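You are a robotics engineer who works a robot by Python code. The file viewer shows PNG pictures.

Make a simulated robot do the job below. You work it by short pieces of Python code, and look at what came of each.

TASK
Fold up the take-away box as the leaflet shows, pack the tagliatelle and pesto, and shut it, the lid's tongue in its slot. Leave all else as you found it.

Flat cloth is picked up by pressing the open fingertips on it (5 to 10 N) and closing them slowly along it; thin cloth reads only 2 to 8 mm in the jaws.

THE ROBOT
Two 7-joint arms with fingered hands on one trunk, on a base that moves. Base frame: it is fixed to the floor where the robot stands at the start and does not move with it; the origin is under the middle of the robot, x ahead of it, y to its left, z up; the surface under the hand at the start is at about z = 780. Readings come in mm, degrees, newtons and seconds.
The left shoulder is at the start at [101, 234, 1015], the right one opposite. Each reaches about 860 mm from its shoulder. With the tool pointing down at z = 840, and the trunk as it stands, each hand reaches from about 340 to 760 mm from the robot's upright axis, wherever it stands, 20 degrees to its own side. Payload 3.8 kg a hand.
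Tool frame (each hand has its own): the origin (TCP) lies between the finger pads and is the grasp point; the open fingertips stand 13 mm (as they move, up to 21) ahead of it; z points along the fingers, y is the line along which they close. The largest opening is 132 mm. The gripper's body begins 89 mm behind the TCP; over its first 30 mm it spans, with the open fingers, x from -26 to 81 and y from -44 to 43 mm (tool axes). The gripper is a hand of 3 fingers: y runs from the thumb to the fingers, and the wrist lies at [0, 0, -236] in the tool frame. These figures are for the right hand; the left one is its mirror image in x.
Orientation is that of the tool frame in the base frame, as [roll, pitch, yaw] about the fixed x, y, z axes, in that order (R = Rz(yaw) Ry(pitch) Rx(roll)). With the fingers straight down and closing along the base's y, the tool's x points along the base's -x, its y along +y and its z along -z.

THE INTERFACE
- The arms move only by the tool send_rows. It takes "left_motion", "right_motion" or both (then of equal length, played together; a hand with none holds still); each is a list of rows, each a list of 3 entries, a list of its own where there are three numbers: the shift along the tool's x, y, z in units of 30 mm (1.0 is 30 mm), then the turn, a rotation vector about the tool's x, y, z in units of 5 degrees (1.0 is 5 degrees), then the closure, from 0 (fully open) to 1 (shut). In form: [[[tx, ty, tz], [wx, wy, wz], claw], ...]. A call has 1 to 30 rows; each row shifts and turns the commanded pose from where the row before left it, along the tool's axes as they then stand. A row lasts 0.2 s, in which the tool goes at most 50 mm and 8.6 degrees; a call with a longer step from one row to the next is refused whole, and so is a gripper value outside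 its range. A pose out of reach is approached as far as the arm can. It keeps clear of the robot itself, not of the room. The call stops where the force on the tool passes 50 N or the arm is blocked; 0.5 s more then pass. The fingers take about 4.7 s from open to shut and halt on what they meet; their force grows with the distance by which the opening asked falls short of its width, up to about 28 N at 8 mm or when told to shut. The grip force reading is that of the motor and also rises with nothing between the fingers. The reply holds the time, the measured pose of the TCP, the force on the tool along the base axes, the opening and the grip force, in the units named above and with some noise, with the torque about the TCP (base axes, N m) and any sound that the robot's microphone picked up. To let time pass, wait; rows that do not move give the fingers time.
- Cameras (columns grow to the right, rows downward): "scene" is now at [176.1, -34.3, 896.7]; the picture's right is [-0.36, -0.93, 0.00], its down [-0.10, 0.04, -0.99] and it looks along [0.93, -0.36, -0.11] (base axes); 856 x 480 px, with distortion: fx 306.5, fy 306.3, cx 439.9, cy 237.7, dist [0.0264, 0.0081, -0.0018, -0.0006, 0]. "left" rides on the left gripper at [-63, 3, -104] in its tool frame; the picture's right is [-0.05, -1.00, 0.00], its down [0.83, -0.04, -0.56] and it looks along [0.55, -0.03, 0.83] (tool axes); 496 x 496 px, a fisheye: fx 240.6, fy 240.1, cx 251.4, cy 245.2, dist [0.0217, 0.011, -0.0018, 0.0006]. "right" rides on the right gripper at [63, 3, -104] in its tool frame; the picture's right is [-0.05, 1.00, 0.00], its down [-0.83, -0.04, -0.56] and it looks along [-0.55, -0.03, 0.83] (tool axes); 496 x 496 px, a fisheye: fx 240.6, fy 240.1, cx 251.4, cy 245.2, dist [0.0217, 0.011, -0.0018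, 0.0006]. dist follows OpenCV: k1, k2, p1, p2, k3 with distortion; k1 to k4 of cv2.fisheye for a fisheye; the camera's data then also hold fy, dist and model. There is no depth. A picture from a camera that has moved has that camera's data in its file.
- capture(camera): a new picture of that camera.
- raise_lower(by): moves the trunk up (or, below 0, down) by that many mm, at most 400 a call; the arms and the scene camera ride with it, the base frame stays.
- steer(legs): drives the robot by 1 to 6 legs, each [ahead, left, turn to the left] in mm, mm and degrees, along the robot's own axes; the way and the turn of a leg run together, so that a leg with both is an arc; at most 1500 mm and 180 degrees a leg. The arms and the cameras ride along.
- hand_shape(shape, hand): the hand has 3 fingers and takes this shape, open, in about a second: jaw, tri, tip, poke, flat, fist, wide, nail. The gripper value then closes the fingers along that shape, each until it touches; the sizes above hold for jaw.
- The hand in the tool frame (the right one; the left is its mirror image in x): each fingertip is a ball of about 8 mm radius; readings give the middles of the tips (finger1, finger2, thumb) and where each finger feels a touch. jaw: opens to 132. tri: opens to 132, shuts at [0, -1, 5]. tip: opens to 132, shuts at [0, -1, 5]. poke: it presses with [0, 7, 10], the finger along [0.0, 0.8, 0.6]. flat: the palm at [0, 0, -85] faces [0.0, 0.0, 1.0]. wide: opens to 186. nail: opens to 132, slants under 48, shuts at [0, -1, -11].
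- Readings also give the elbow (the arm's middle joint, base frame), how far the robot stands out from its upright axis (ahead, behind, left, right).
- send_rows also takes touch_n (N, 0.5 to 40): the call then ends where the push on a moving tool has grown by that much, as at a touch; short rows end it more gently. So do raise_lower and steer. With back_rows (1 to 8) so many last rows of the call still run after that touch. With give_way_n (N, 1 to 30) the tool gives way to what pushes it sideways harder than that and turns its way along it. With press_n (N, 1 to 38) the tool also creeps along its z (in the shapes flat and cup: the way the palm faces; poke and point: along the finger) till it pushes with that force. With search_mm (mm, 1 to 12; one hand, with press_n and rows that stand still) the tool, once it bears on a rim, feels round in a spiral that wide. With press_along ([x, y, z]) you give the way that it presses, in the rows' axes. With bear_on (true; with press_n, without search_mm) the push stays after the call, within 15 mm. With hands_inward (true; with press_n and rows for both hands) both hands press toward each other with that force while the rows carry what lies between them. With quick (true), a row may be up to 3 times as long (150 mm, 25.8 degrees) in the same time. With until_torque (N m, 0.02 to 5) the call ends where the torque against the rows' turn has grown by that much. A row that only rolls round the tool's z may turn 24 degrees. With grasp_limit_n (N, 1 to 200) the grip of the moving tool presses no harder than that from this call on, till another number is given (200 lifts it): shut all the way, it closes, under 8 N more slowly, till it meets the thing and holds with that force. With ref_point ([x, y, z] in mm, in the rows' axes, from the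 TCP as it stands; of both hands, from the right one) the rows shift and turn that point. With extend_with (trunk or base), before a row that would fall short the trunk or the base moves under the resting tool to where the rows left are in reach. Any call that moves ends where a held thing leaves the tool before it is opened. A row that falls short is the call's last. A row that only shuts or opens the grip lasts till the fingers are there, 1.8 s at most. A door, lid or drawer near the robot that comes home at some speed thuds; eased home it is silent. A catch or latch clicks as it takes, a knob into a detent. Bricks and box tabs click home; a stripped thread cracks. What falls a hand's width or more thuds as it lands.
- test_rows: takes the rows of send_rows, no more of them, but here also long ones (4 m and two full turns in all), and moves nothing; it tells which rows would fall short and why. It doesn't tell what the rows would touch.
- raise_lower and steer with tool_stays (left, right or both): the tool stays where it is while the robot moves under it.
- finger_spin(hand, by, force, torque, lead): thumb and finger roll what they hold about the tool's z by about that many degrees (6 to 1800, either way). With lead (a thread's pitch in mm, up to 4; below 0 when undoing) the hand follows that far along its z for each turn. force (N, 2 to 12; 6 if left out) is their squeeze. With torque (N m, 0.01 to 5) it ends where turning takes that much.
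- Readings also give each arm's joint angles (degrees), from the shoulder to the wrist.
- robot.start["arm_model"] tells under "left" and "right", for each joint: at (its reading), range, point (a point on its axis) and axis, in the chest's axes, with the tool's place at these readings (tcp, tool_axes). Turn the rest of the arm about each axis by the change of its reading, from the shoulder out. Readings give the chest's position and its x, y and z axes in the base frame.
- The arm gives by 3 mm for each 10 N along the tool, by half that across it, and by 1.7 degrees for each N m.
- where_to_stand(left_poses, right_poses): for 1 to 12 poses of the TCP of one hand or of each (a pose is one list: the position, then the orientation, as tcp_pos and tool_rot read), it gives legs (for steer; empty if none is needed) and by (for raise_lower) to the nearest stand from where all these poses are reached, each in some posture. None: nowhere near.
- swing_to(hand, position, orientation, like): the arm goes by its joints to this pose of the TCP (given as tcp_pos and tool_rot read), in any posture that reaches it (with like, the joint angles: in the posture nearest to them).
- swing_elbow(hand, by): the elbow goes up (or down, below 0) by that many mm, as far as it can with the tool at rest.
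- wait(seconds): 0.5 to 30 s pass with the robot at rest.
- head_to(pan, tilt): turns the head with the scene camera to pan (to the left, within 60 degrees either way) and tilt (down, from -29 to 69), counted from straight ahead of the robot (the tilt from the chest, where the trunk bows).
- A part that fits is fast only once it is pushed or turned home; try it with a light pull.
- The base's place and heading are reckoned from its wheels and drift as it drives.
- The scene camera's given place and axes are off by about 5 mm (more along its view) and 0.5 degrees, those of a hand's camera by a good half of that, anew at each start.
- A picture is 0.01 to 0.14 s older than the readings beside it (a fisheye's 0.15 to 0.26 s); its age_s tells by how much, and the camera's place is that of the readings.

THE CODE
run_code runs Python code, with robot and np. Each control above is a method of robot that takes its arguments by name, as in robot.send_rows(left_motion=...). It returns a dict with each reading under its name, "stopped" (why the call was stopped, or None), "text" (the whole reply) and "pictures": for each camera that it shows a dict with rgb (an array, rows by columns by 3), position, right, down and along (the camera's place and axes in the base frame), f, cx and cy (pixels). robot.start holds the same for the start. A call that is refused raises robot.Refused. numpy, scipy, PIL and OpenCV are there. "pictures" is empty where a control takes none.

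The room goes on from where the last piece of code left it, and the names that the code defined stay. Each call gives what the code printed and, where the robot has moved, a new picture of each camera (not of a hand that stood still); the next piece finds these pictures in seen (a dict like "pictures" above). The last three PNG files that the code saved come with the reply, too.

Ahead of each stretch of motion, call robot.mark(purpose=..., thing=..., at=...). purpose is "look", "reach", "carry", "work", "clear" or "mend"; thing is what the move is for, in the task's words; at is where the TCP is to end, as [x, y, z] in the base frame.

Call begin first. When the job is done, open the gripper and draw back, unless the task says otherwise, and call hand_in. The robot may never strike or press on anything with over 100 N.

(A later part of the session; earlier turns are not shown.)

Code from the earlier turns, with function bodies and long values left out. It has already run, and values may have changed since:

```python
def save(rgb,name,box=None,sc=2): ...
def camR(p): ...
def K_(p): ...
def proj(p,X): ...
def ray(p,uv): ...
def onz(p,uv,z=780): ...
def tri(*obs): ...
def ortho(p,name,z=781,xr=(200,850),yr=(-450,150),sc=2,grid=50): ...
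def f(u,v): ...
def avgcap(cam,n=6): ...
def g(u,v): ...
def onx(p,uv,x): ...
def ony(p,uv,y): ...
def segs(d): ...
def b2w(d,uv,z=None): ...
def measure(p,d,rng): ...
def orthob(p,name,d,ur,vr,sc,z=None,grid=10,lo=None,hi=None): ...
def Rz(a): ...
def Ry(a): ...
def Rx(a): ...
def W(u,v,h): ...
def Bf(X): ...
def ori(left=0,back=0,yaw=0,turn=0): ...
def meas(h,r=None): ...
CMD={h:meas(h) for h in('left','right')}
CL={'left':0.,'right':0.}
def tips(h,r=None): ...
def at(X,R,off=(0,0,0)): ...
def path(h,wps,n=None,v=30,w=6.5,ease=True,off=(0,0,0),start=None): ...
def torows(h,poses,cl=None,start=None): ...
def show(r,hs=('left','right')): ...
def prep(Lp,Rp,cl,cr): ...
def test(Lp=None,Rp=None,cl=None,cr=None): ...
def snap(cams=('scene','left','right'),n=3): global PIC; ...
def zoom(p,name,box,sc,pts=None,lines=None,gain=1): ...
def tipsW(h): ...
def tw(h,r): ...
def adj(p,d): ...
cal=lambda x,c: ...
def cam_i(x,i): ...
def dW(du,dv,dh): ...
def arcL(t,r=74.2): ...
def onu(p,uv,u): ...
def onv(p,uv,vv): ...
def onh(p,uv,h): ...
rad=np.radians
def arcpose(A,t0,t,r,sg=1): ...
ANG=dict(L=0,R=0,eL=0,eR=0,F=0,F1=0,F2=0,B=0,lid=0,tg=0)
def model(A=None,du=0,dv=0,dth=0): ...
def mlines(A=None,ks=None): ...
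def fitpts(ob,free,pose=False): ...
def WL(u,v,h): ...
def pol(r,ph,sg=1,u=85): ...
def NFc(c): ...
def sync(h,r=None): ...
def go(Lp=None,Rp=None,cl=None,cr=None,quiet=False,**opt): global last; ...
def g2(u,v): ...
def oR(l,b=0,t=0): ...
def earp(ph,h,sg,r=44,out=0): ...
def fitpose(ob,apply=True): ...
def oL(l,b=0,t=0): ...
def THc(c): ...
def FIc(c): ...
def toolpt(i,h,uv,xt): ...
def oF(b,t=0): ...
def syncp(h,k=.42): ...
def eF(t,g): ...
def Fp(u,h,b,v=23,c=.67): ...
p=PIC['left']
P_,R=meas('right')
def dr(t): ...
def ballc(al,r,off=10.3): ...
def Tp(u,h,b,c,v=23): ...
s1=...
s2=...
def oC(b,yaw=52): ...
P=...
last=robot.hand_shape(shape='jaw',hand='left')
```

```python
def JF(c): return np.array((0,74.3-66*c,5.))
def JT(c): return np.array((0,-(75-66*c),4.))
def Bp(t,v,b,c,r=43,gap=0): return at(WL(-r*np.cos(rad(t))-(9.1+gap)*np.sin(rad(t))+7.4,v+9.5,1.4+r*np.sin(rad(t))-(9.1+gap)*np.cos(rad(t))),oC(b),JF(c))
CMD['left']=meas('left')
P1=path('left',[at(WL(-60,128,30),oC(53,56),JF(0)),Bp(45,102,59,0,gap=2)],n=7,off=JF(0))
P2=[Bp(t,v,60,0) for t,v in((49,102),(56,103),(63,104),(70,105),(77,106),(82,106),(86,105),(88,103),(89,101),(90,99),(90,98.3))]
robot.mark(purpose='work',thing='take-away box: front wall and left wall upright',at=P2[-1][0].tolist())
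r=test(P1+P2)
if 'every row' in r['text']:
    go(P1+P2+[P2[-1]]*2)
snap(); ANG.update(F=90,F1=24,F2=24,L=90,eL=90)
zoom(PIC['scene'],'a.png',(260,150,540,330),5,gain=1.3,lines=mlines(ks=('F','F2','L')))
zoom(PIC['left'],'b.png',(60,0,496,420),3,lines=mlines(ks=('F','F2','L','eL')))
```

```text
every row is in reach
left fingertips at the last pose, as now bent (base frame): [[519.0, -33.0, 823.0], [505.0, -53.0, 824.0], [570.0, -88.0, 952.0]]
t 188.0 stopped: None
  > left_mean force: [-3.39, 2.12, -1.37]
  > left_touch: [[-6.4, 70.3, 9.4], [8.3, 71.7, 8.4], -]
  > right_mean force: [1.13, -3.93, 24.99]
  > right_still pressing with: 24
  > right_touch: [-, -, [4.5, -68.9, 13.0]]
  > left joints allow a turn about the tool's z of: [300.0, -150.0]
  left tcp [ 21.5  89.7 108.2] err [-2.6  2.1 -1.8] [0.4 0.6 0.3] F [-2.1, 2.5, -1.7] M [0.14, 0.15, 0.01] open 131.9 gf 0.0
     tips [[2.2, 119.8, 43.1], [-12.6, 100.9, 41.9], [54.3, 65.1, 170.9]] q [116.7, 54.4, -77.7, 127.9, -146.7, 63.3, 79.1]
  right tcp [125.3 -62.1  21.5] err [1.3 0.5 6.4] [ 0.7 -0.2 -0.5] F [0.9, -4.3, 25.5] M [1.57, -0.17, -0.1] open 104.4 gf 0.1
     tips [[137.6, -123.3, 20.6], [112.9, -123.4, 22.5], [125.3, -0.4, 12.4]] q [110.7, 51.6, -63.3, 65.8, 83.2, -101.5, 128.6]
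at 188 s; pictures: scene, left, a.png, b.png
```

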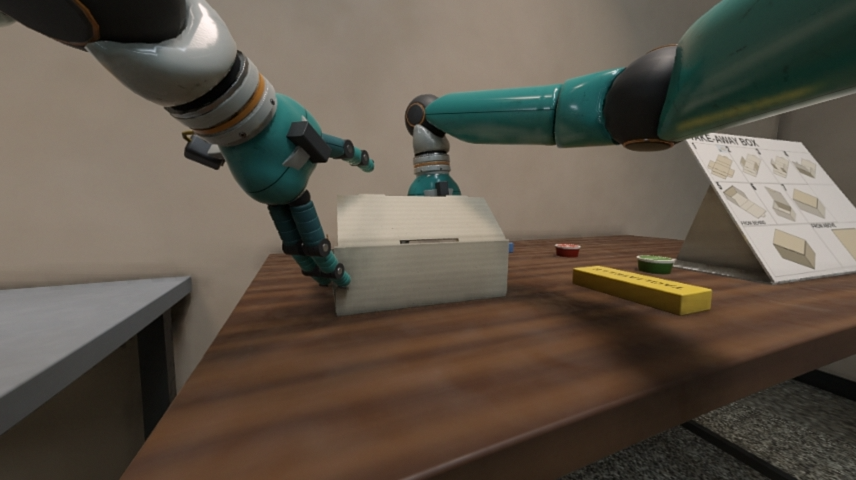

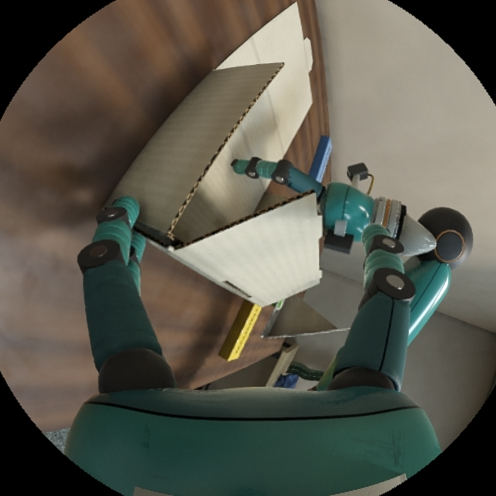

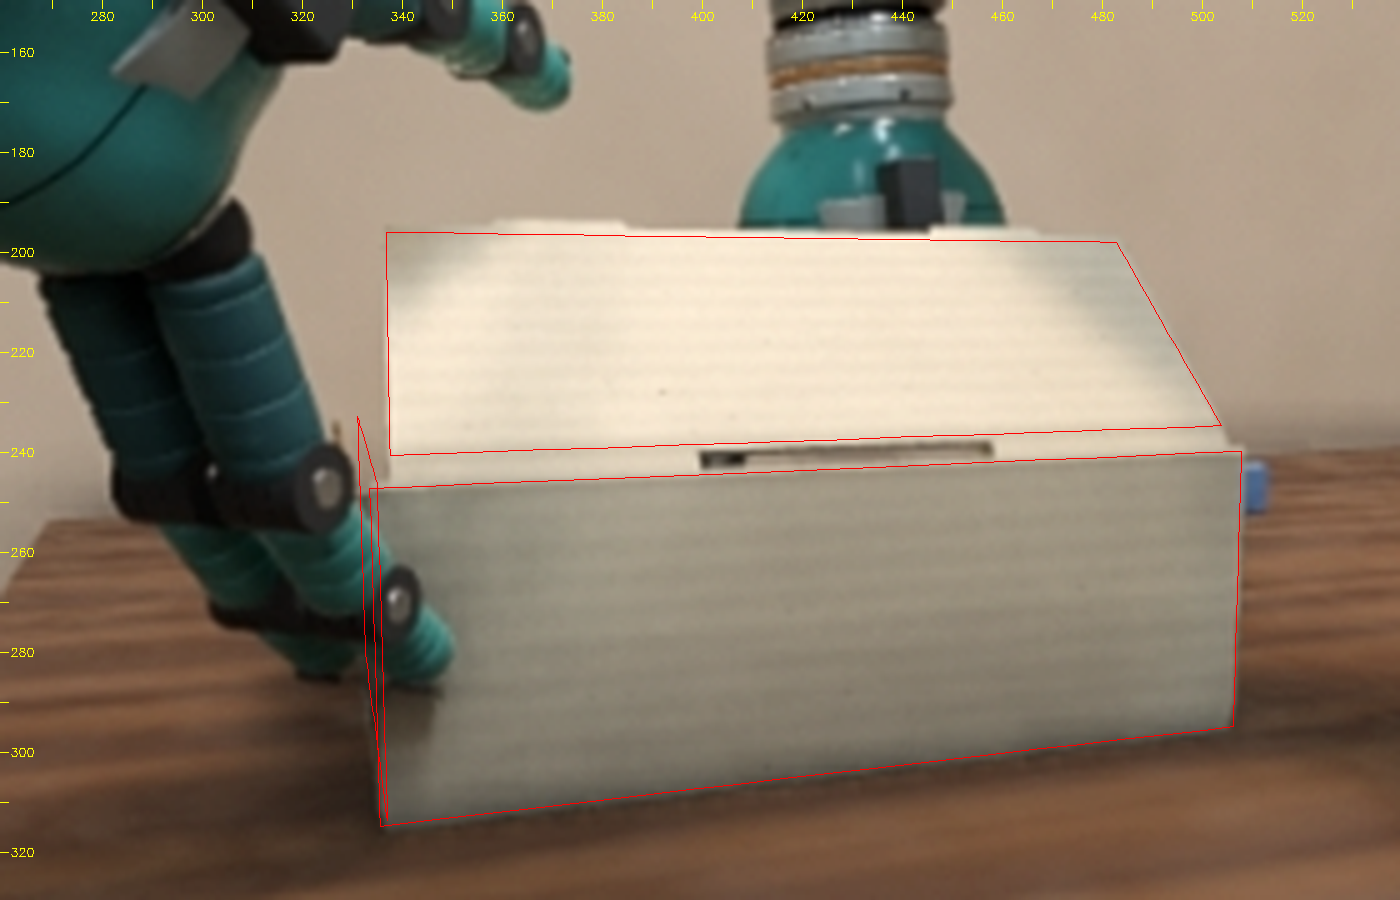

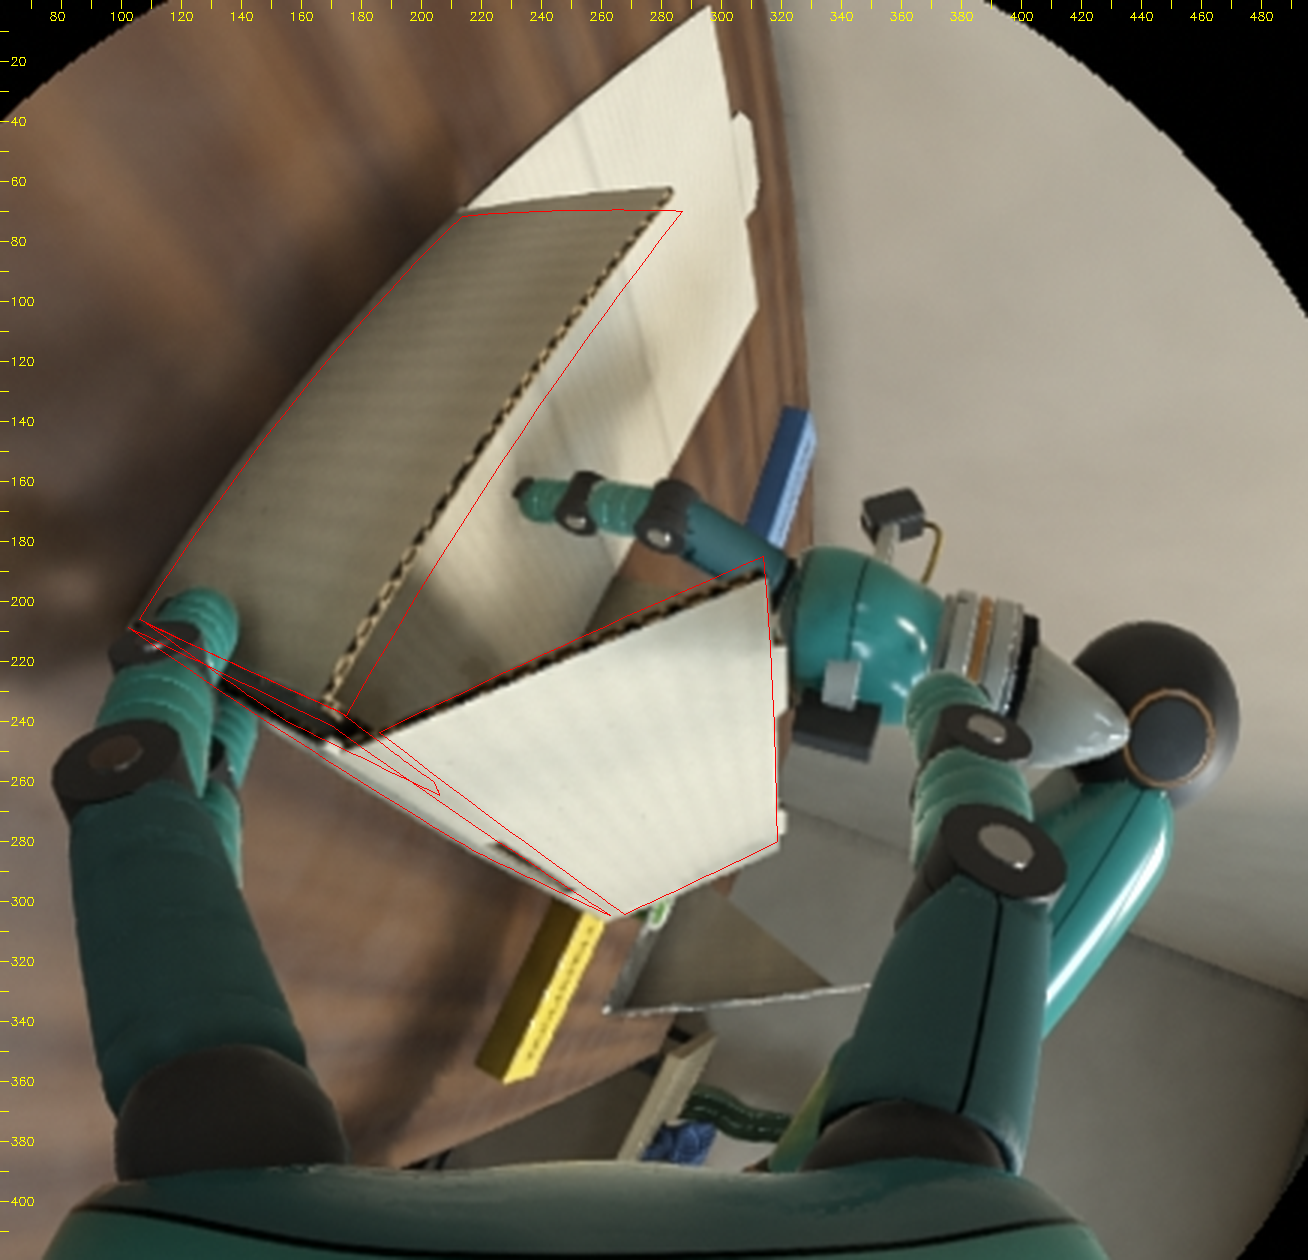

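```python
MID=np.array([0.3,104.8,44.]); MA=np.array([-3.,107.5,43.])
def Cp(b,c,mid=None): return at(WL(*(MID if mid is None else mid)),oC(b),JF(c))
def bc(al,r):
    u,h=ballc(al,r); du=(u-MA[0])/.788; dh=h-MA[2]; return np.degrees(np.arctan2(dh,du)),(149.3-np.hypot(du,dh))/132
for q in ((138,62),(150,58),(165,54),(180,50),(200,47),(220,45),(240,43),(255,41),(265,40),(272,40)): print(q,np.round(bc(*q),2),ballc(*q))
cs=np.linspace(0,.33,12)[1:]; m0=np.array([-1.7,107.8,44.4])
P=[Cp(60-2*max(0,(i-6)/4),c,m0+(MID-m0)*min(1,(i+1)/4)) for i,c in enumerate(cs)]
robot.mark(purpose='work',thing='take-away box: fold the inner wall over the ears',at=Cp(*bc(270,40))[0].tolist())
go(P,cl=list(cs)); print(last['left_fingertips'])
snap(); 
zoom(PIC['left'],'b.png',(60,60,400,360),4,lines=mlines(ks=('F','F2','L')))
```

```text
(138, 62) [56.82  0.33] [ 42.73 131.76]
(150, 58) [49.31  0.36] [ 49.3 120.2]
(165, 54) [40.66  0.4 ] [ 54.51 105.68]
(180, 50) [33.02  0.46] [55.73 91.43]
(200, 47) [22.96  0.53] [54.23 73.76]
(220, 45) [13.01  0.63] [48.26 58.03]
(240, 43) [3.06 0.74] [38.02 45.79]
(255, 41) [-4.3   0.83] [28.35 40.01]
(265, 40) [-10.23   0.89] [21.59 37.37]
(272, 40) [-16.58   0.93] [16.75 35.54]
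t 190.7 stopped: None
  > left_touch: [[-7.6, 50.5, 15.0], [6.9, 56.9, 14.2], [-5.1, -43.2, 14.3]]
  > right_still pressing with: 24
  > right_touch: [[11.8, 48.7, -51.2], -, [5.0, -68.6, 13.0]]
  > left joints allow a turn about the tool's z of: [300.0, -150.0]
  left tcp [17.9 91.7 89.4] err [-1.   1.5 -0.6] [0.4 0.4 0.1] F [-5.5, 3.8, -0.3] M [0.17, 0.23, 0.0] open 88.2 gf 9.2
     tips [[8.2, 113.7, 44.9], [-8.2, 98.0, 41.3], [37.5, 76.4, 121.2]] q [116.3, 54.0, -79.5, 128.3, -147.1, 63.5, 79.7]
  right tcp [126.2 -61.6  22.1] err [2.2 1.  7. ] [ 0.5 -0.3 -0.9] F [2.8, -4.3, 23.7] M [1.49, -0.21, -0.2] open 105.5 gf 0.0
     tips [[138.1, -122.9, 21.5], [113.4, -122.8, 23.3], [126.2, -0.0, 11.9]] q [110.9, 51.7, -63.3, 65.9, 83.1, -101.6, 129.0]
[[-11.3, 48.9, 6.2], [11.2, 53.7, 5.3], [0.0, -40.2, 3.8]]
at 191 s; pictures: scene, left, b.png
```

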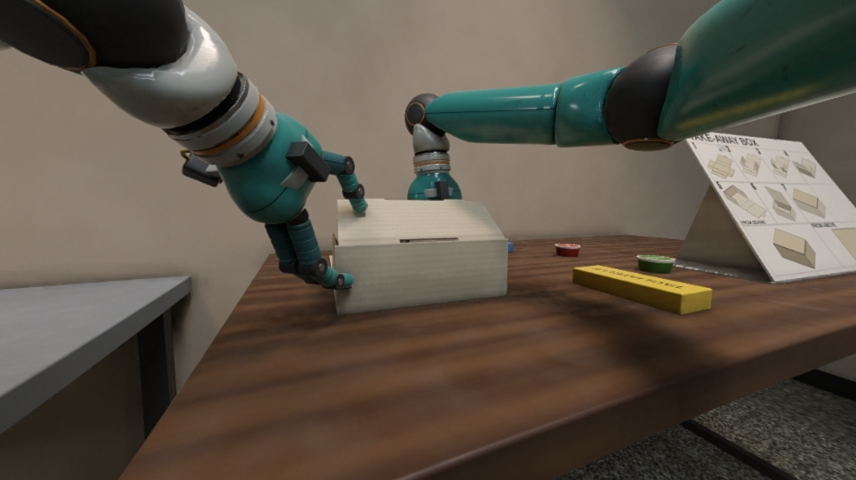

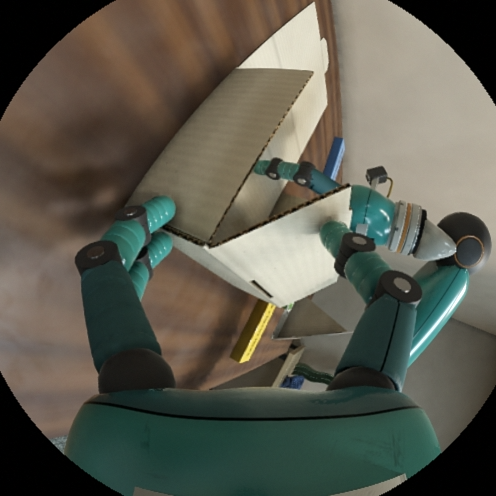

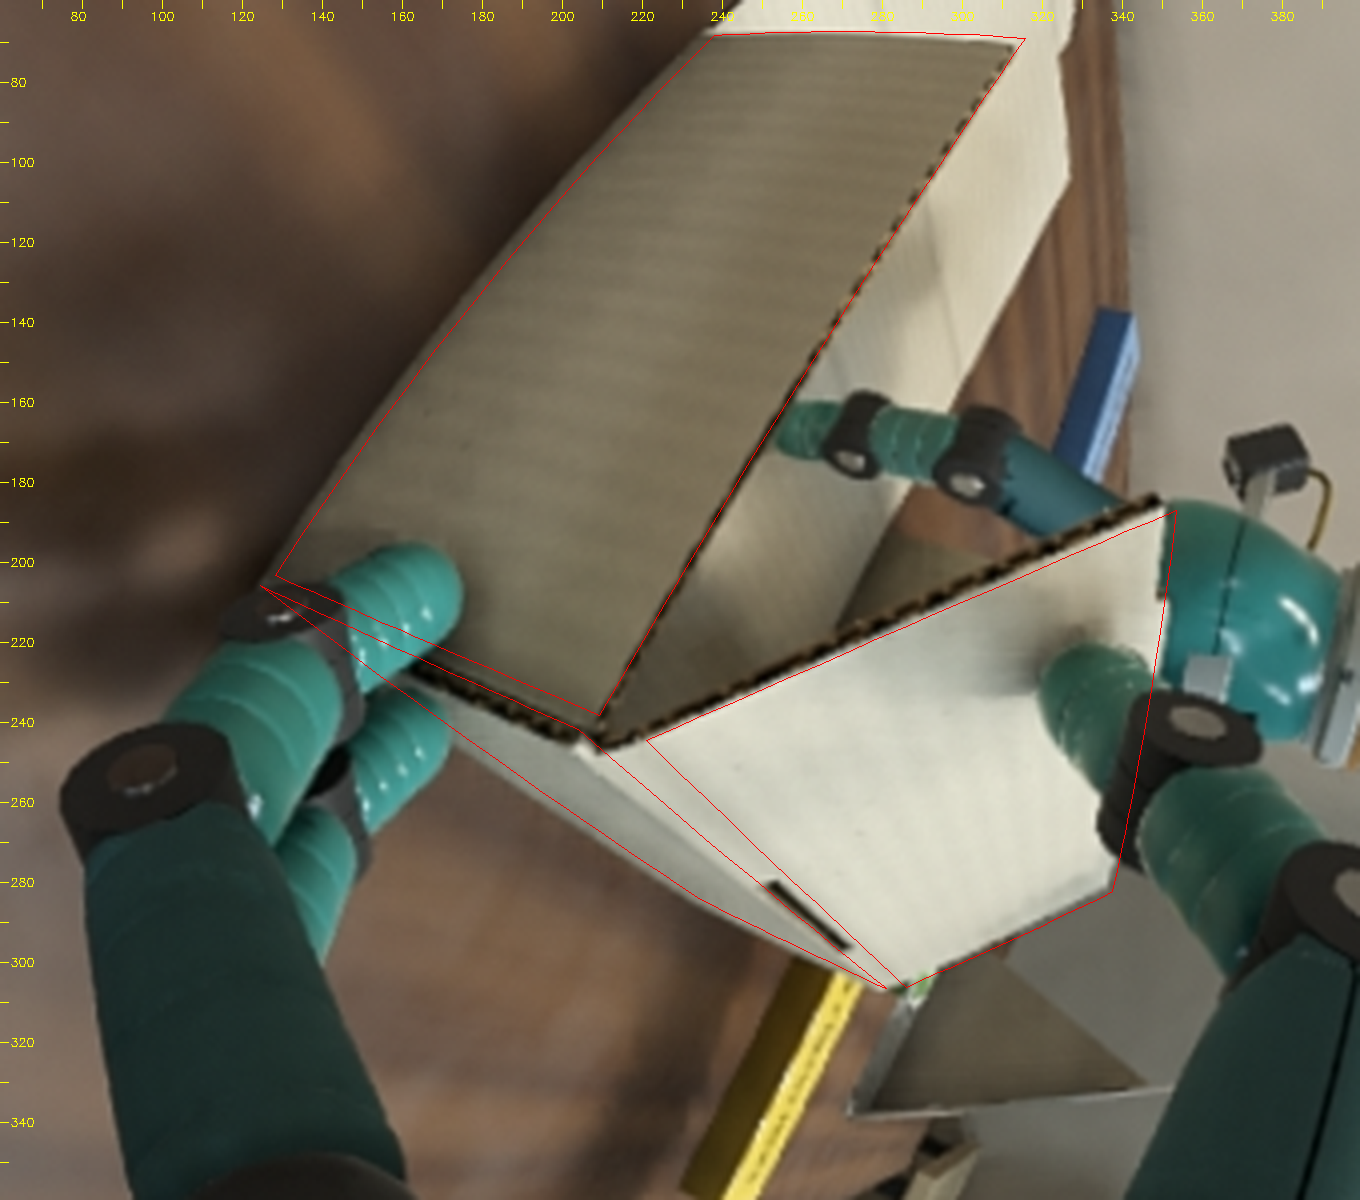

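```python
P=[Cp(b,.33) for b in (56.5,54,51,48,45,42,39,36,33.5,32)]
go(P); print(last['left_fingertips'])
snap(); ANG.update(F1=45,F2=45)
zoom(PIC['left'],'b.png',(60,60,400,360),4,lines=mlines(ks=('F','F2','L')))
zoom(PIC['right'],'c.png',(0,230,400,440),3.5,gain=1.5)
```

```text
t 193.2 stopped: None
  > left_touch: [[-5.7, 44.8, 7.8], [7.2, 48.5, 8.2], [-1.0, -41.3, 11.2]]
  > right_still pressing with: 24
  > right_touch: [[11.8, 48.5, -50.8], -, [4.4, -68.0, 13.3]]
  > left joints allow a turn about the tool's z of: [230.0, -120.0]
  left tcp [32.2 79.6 75.9] err [-1.1  0.6  1. ] [0.1 0.2 0.3] F [-3.3, 3.1, 1.3] M [0.0, 0.06, 0.0] open 83.6 gf 1.0
     tips [[8.9, 112.4, 46.1], [-8.6, 96.0, 44.4], [63.6, 55.7, 95.4]] q [127.5, 45.7, -80.7, 106.5, -106.6, 66.5, 57.1]
  right tcp [126.2 -61.5  21.9] err [2.2 1.1 6.8] [ 0.5 -0.3 -0.9] F [4.2, -4.2, 23.1] M [1.49, -0.17, -0.26] open 105.4 gf 0.1
     tips [[138.1, -122.8, 21.3], [113.4, -122.7, 23.1], [126.6, 0.1, 12.1]] q [110.9, 51.6, -63.3, 65.9, 83.0, -101.6, 129.0]
[[-11.8, 48.4, 5.1], [11.9, 52.5, 4.5], [-0.3, -43.8, 4.2]]
at 193 s; pictures: scene, left, b.png, c.png
```

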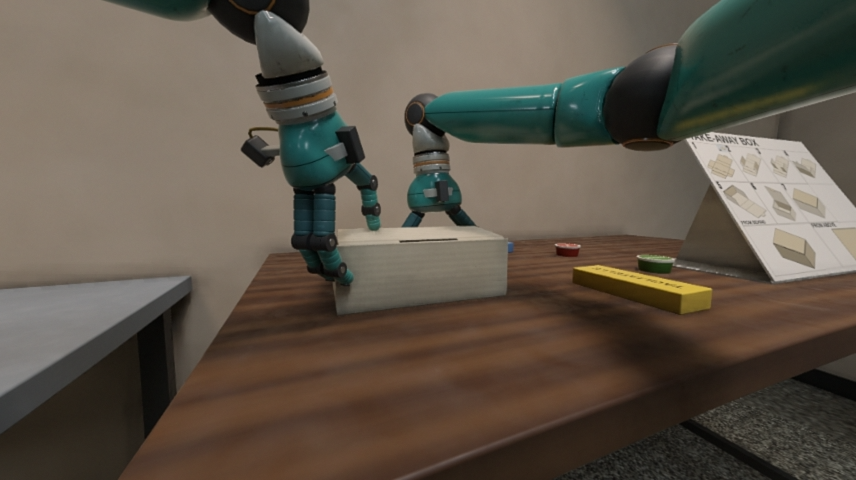

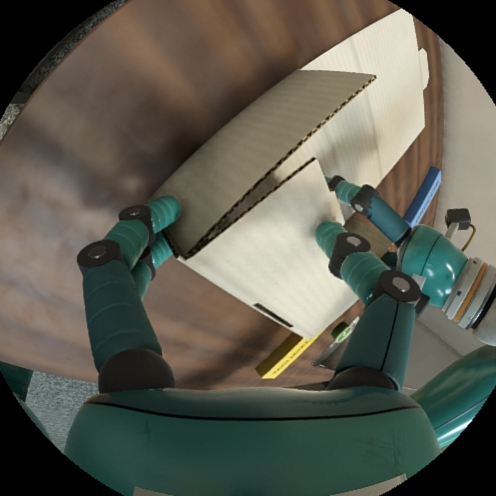

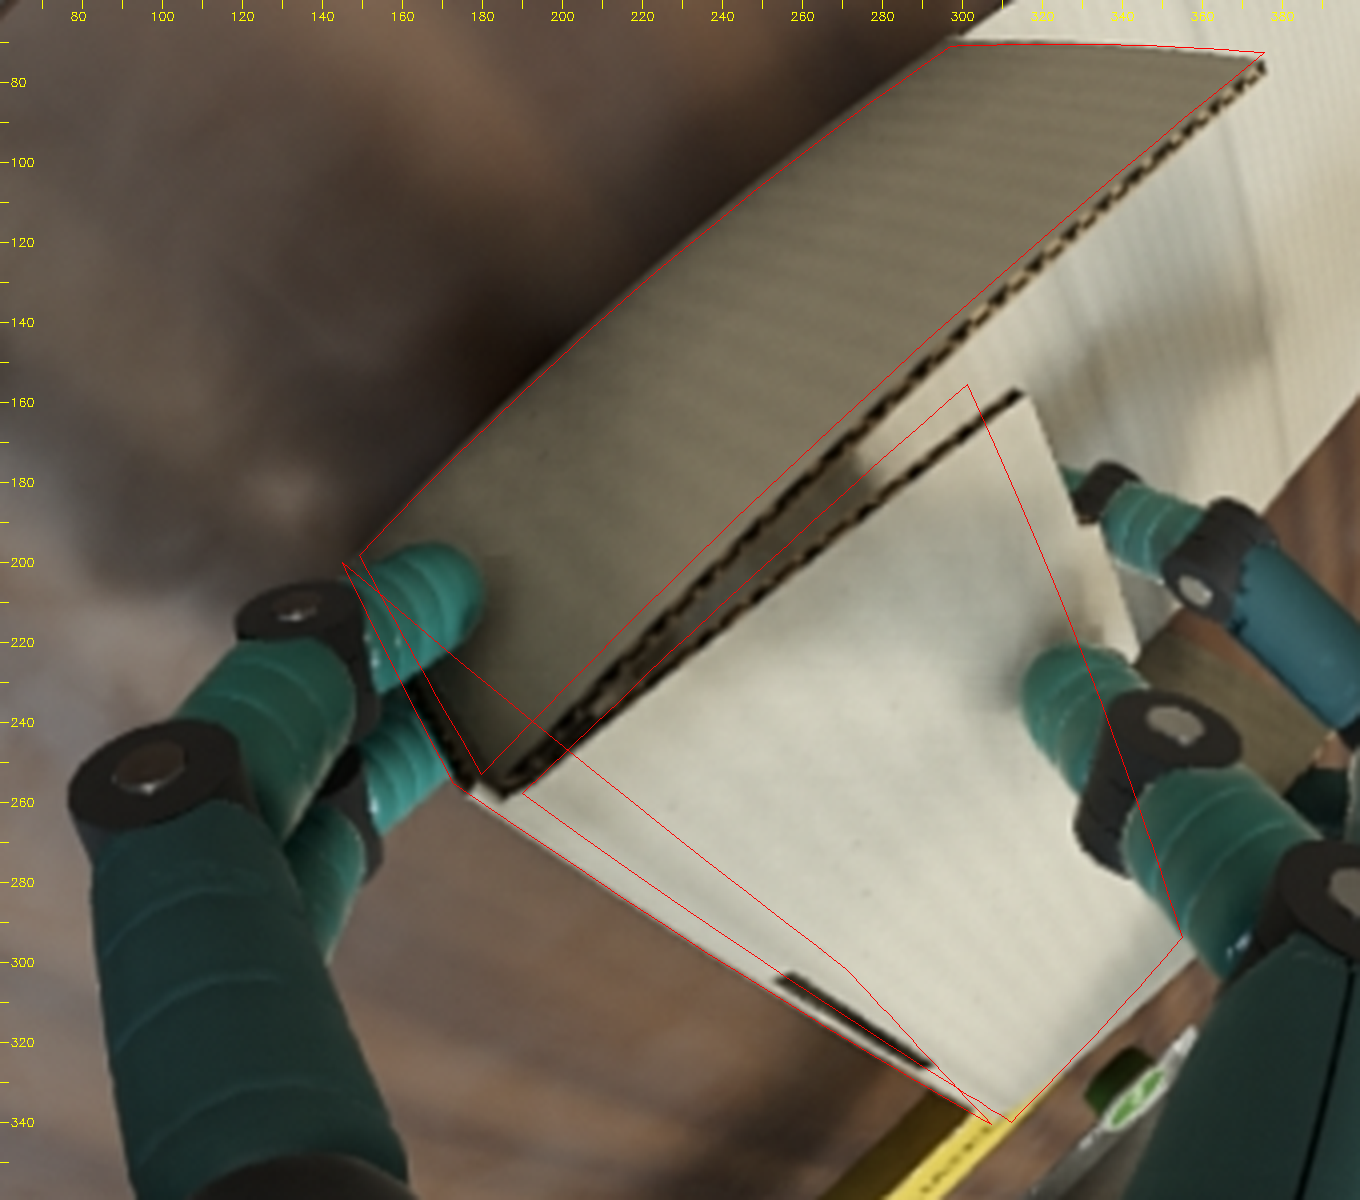

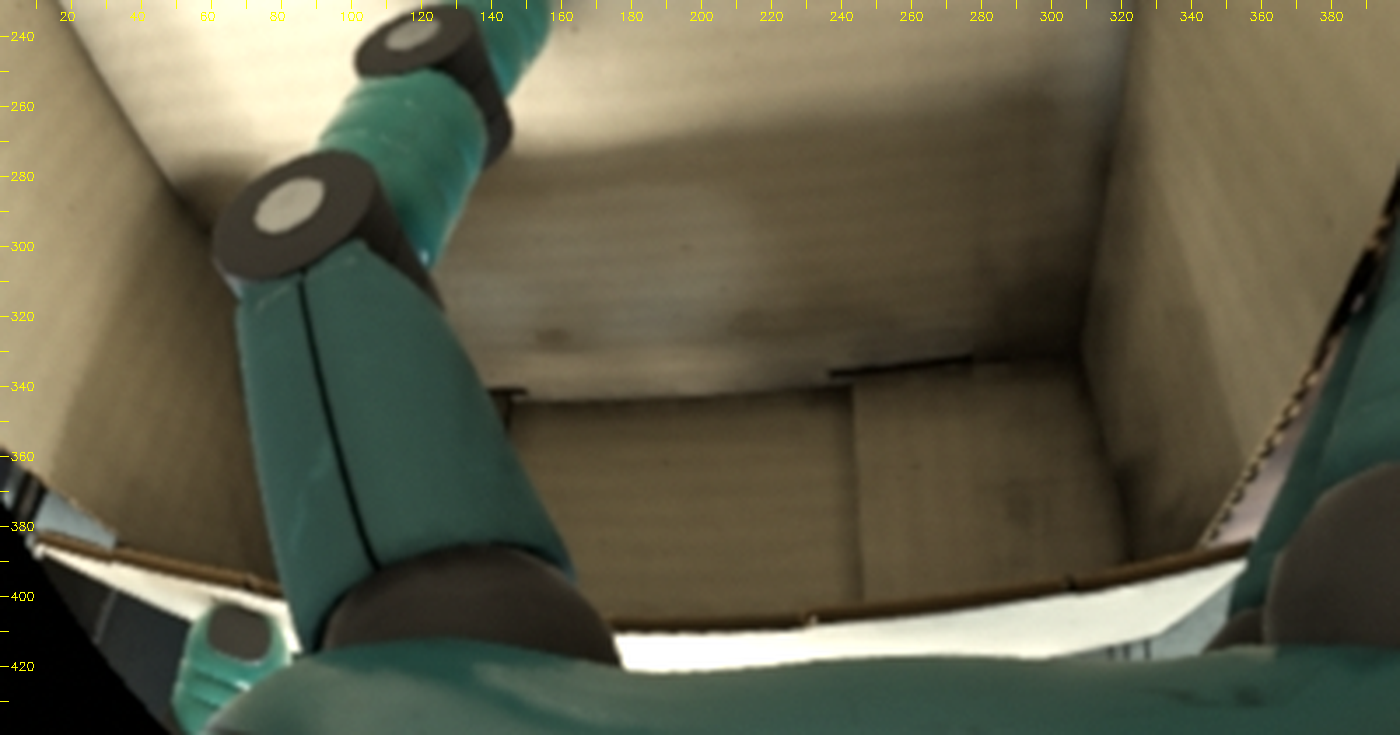

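```python
MID=np.array([-0.3,106.6,44.])
sq=[(30,.33),(27.5,.36),(25,.39),(23,.42),(21,.45),(19,.48),(17,.51),(15.5,.54),(14.5,.57)]
P=[Cp(b,c) for b,c in sq]
go(P,cl=[c for b,c in sq]); print(last['left_fingertips'])
snap(); ANG.update(F1=65,F2=65)
zoom(PIC['left'],'b.png',(100,60,440,360),4,lines=mlines(ks=('F','F2','L')))
zoom(PIC['right'],'c.png',(0,230,400,440),3.5,gain=1.5)
```

```text
t 195.5 stopped: None
  > left_touch: [[-5.6, 28.7, 4.5], [8.1, 34.2, 5.9], [2.7, -31.3, 8.9]]
  > right_still pressing with: 24
  > right_touch: [[11.6, 47.7, -50.9], -, [4.6, -68.3, 12.4]]
  > left joints allow a turn about the tool's z of: [210.0, -130.0]
  left tcp [27.5 85.4 59.1] err [ 0.9 -0.2  2.3] [-0.4 -0.5  0.2] F [-1.3, 1.7, 4.6] M [-0.05, -0.03, 0.08] open 54.3 gf 5.1
     tips [[10.3, 114.3, 46.4], [-9.0, 98.1, 44.1], [54.4, 64.9, 63.9]] q [129.1, 38.6, -80.6, 91.6, -89.9, 76.8, 44.5]
  right tcp [126.1 -61.7  21.7] err [2.1 0.9 6.6] [ 0.4 -0.3 -0.9] F [3.5, -4.9, 22.7] M [1.47, -0.18, -0.23] open 104.9 gf 0.0
     tips [[138.0, -123.0, 21.2], [113.3, -122.9, 23.0], [126.5, -0.1, 11.8]] q [110.9, 51.7, -63.3, 66.0, 83.0, -101.7, 129.1]
[[-12.3, 33.6, 4.1], [12.3, 39.3, 4.9], [-0.3, -33.8, 4.2]]
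at 195 s; pictures: scene, left, b.png, c.png
```

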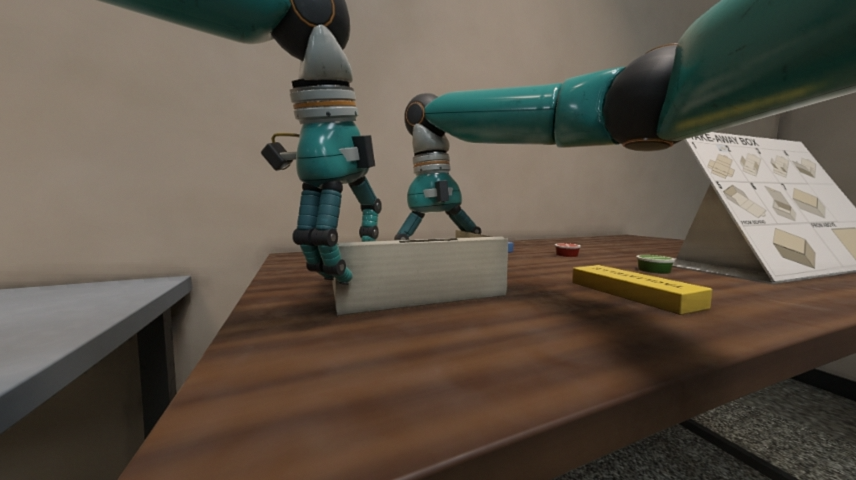

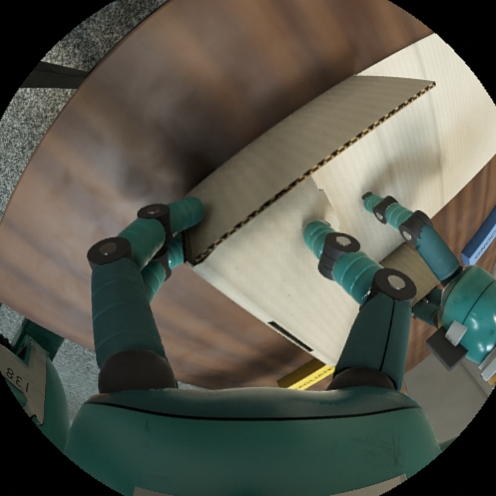

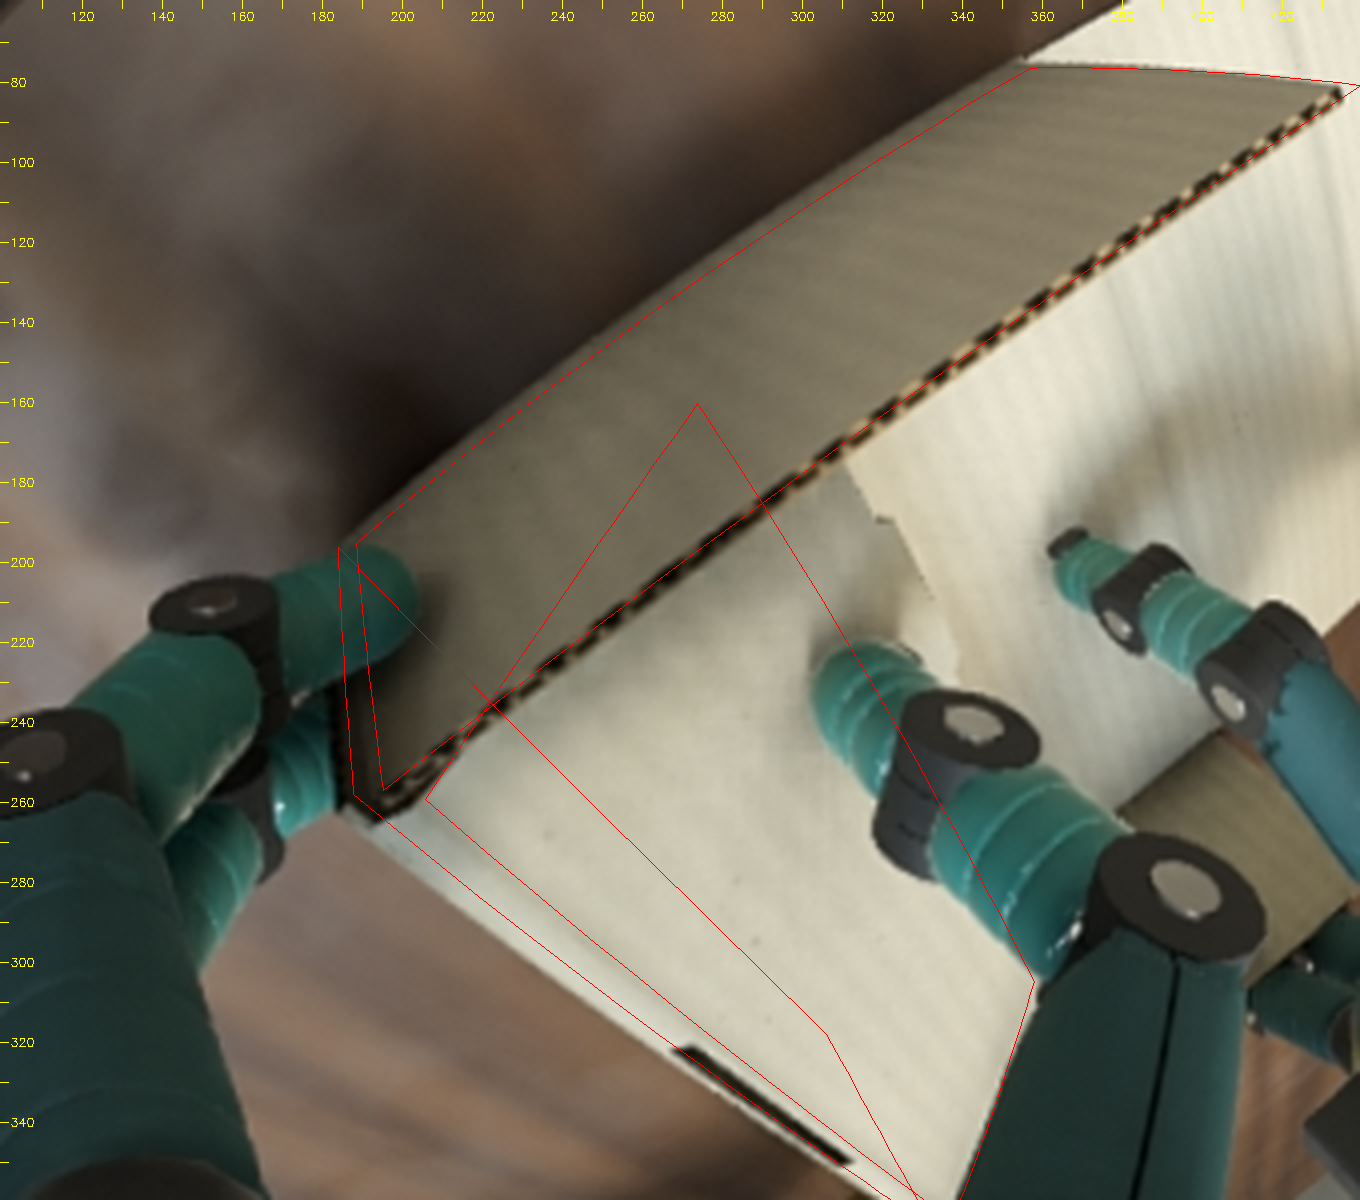

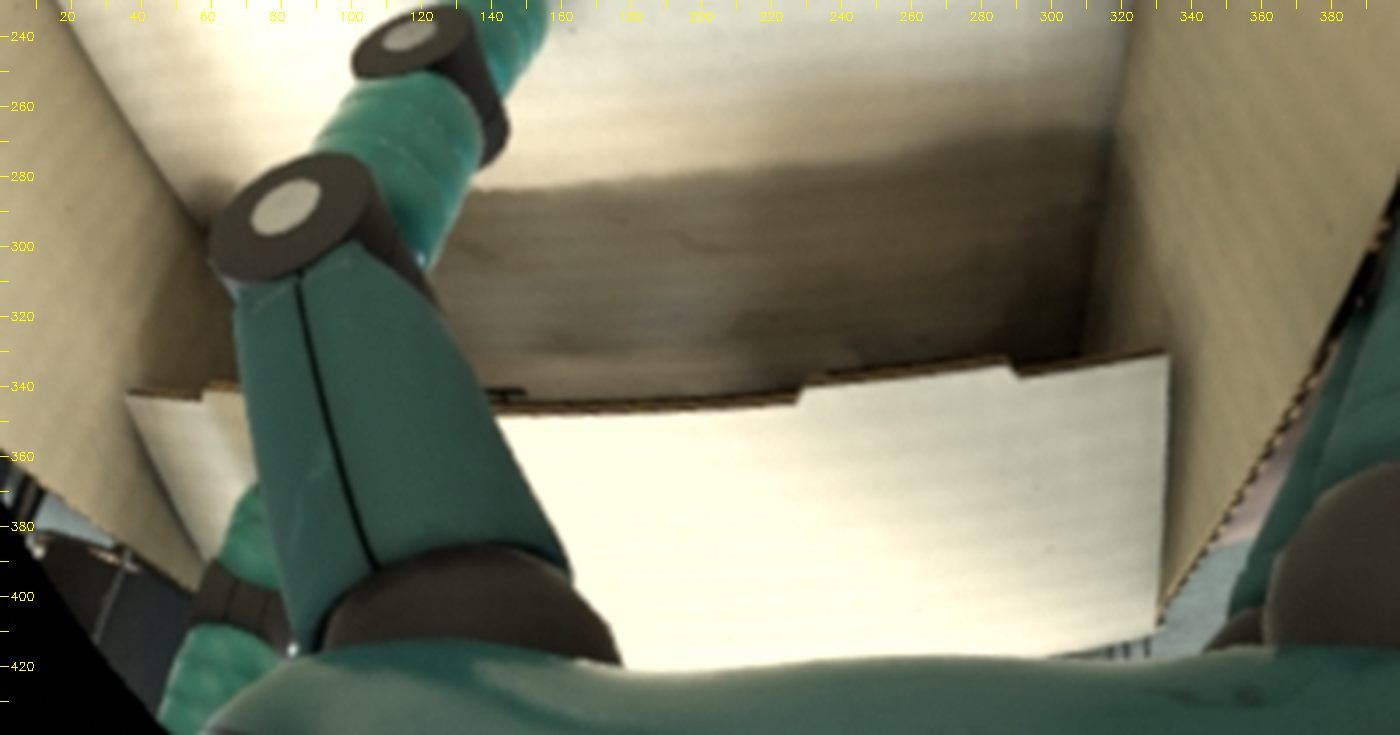

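```python
MID=np.array([-0.8,107.6,42.5])
sq=[(12.5,.60),(10.5,.63),(8.5,.66),(7,.69),(5.5,.72),(4,.75),(2.5,.78),(1,.81),(-.5,.84),(-2,.87),(-3.5,.90),(-5,.93),(-6,.93),(-6,.93)]
P=[Cp(b,c) for b,c in sq]
go(P,cl=[c for b,c in sq]); print(last['left_fingertips'])
snap(); ANG.update(F1=90,F2=90)
zoom(PIC['left'],'b.png',(130,120,430,380),4.5,lines=mlines(ks=('F1',)))
zoom(PIC['right'],'c.png',(0,230,400,440),3.5,gain=1.5)
zoom(PIC['scene'],'a.png',(300,200,530,330),6,gain=1.3,lines=mlines(ks=('F',)))
```

```text
t 198.4 stopped: None
  > left_touch: [-, -, [3.9, -23.4, 8.1]]
  > right_still pressing with: 24
  > right_touch: [[11.8, 47.6, -51.4], -, [4.8, -68.6, 13.1]]
  > left joints allow a turn about the tool's z of: [200.0, -140.0]
  left tcp [12.6 99.2 45.8] err [ 2.9 -0.2  0.9] [-0.2 -0.5  0.3] F [3.2, -1.6, 0.0] M [-0.07, -0.04, 0.04] open 40.0 gf 5.0
     tips [[1.0, 123.8, 44.3], [-17.4, 107.0, 43.5], [34.3, 82.6, 38.9]] q [129.7, 28.7, -81.8, 71.8, -76.8, 92.9, 33.1]
  right tcp [126.2 -61.8  21.8] err [2.2 0.8 6.7] [ 0.5 -0.1 -0.7] F [2.5, -4.3, 24.1] M [1.47, -0.21, -0.17] open 106.5 gf 0.0
     tips [[137.5, -123.3, 20.0], [113.6, -123.0, 23.0], [126.4, -0.2, 12.0]] q [110.9, 51.7, -63.3, 66.0, 83.1, -101.7, 128.9]
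[[-12.4, 24.0, 3.8], [12.2, 28.2, 5.0], [-0.1, -27.8, 4.3]]
at 199 s; pictures: scene, left, b.png, c.png, a.png
```

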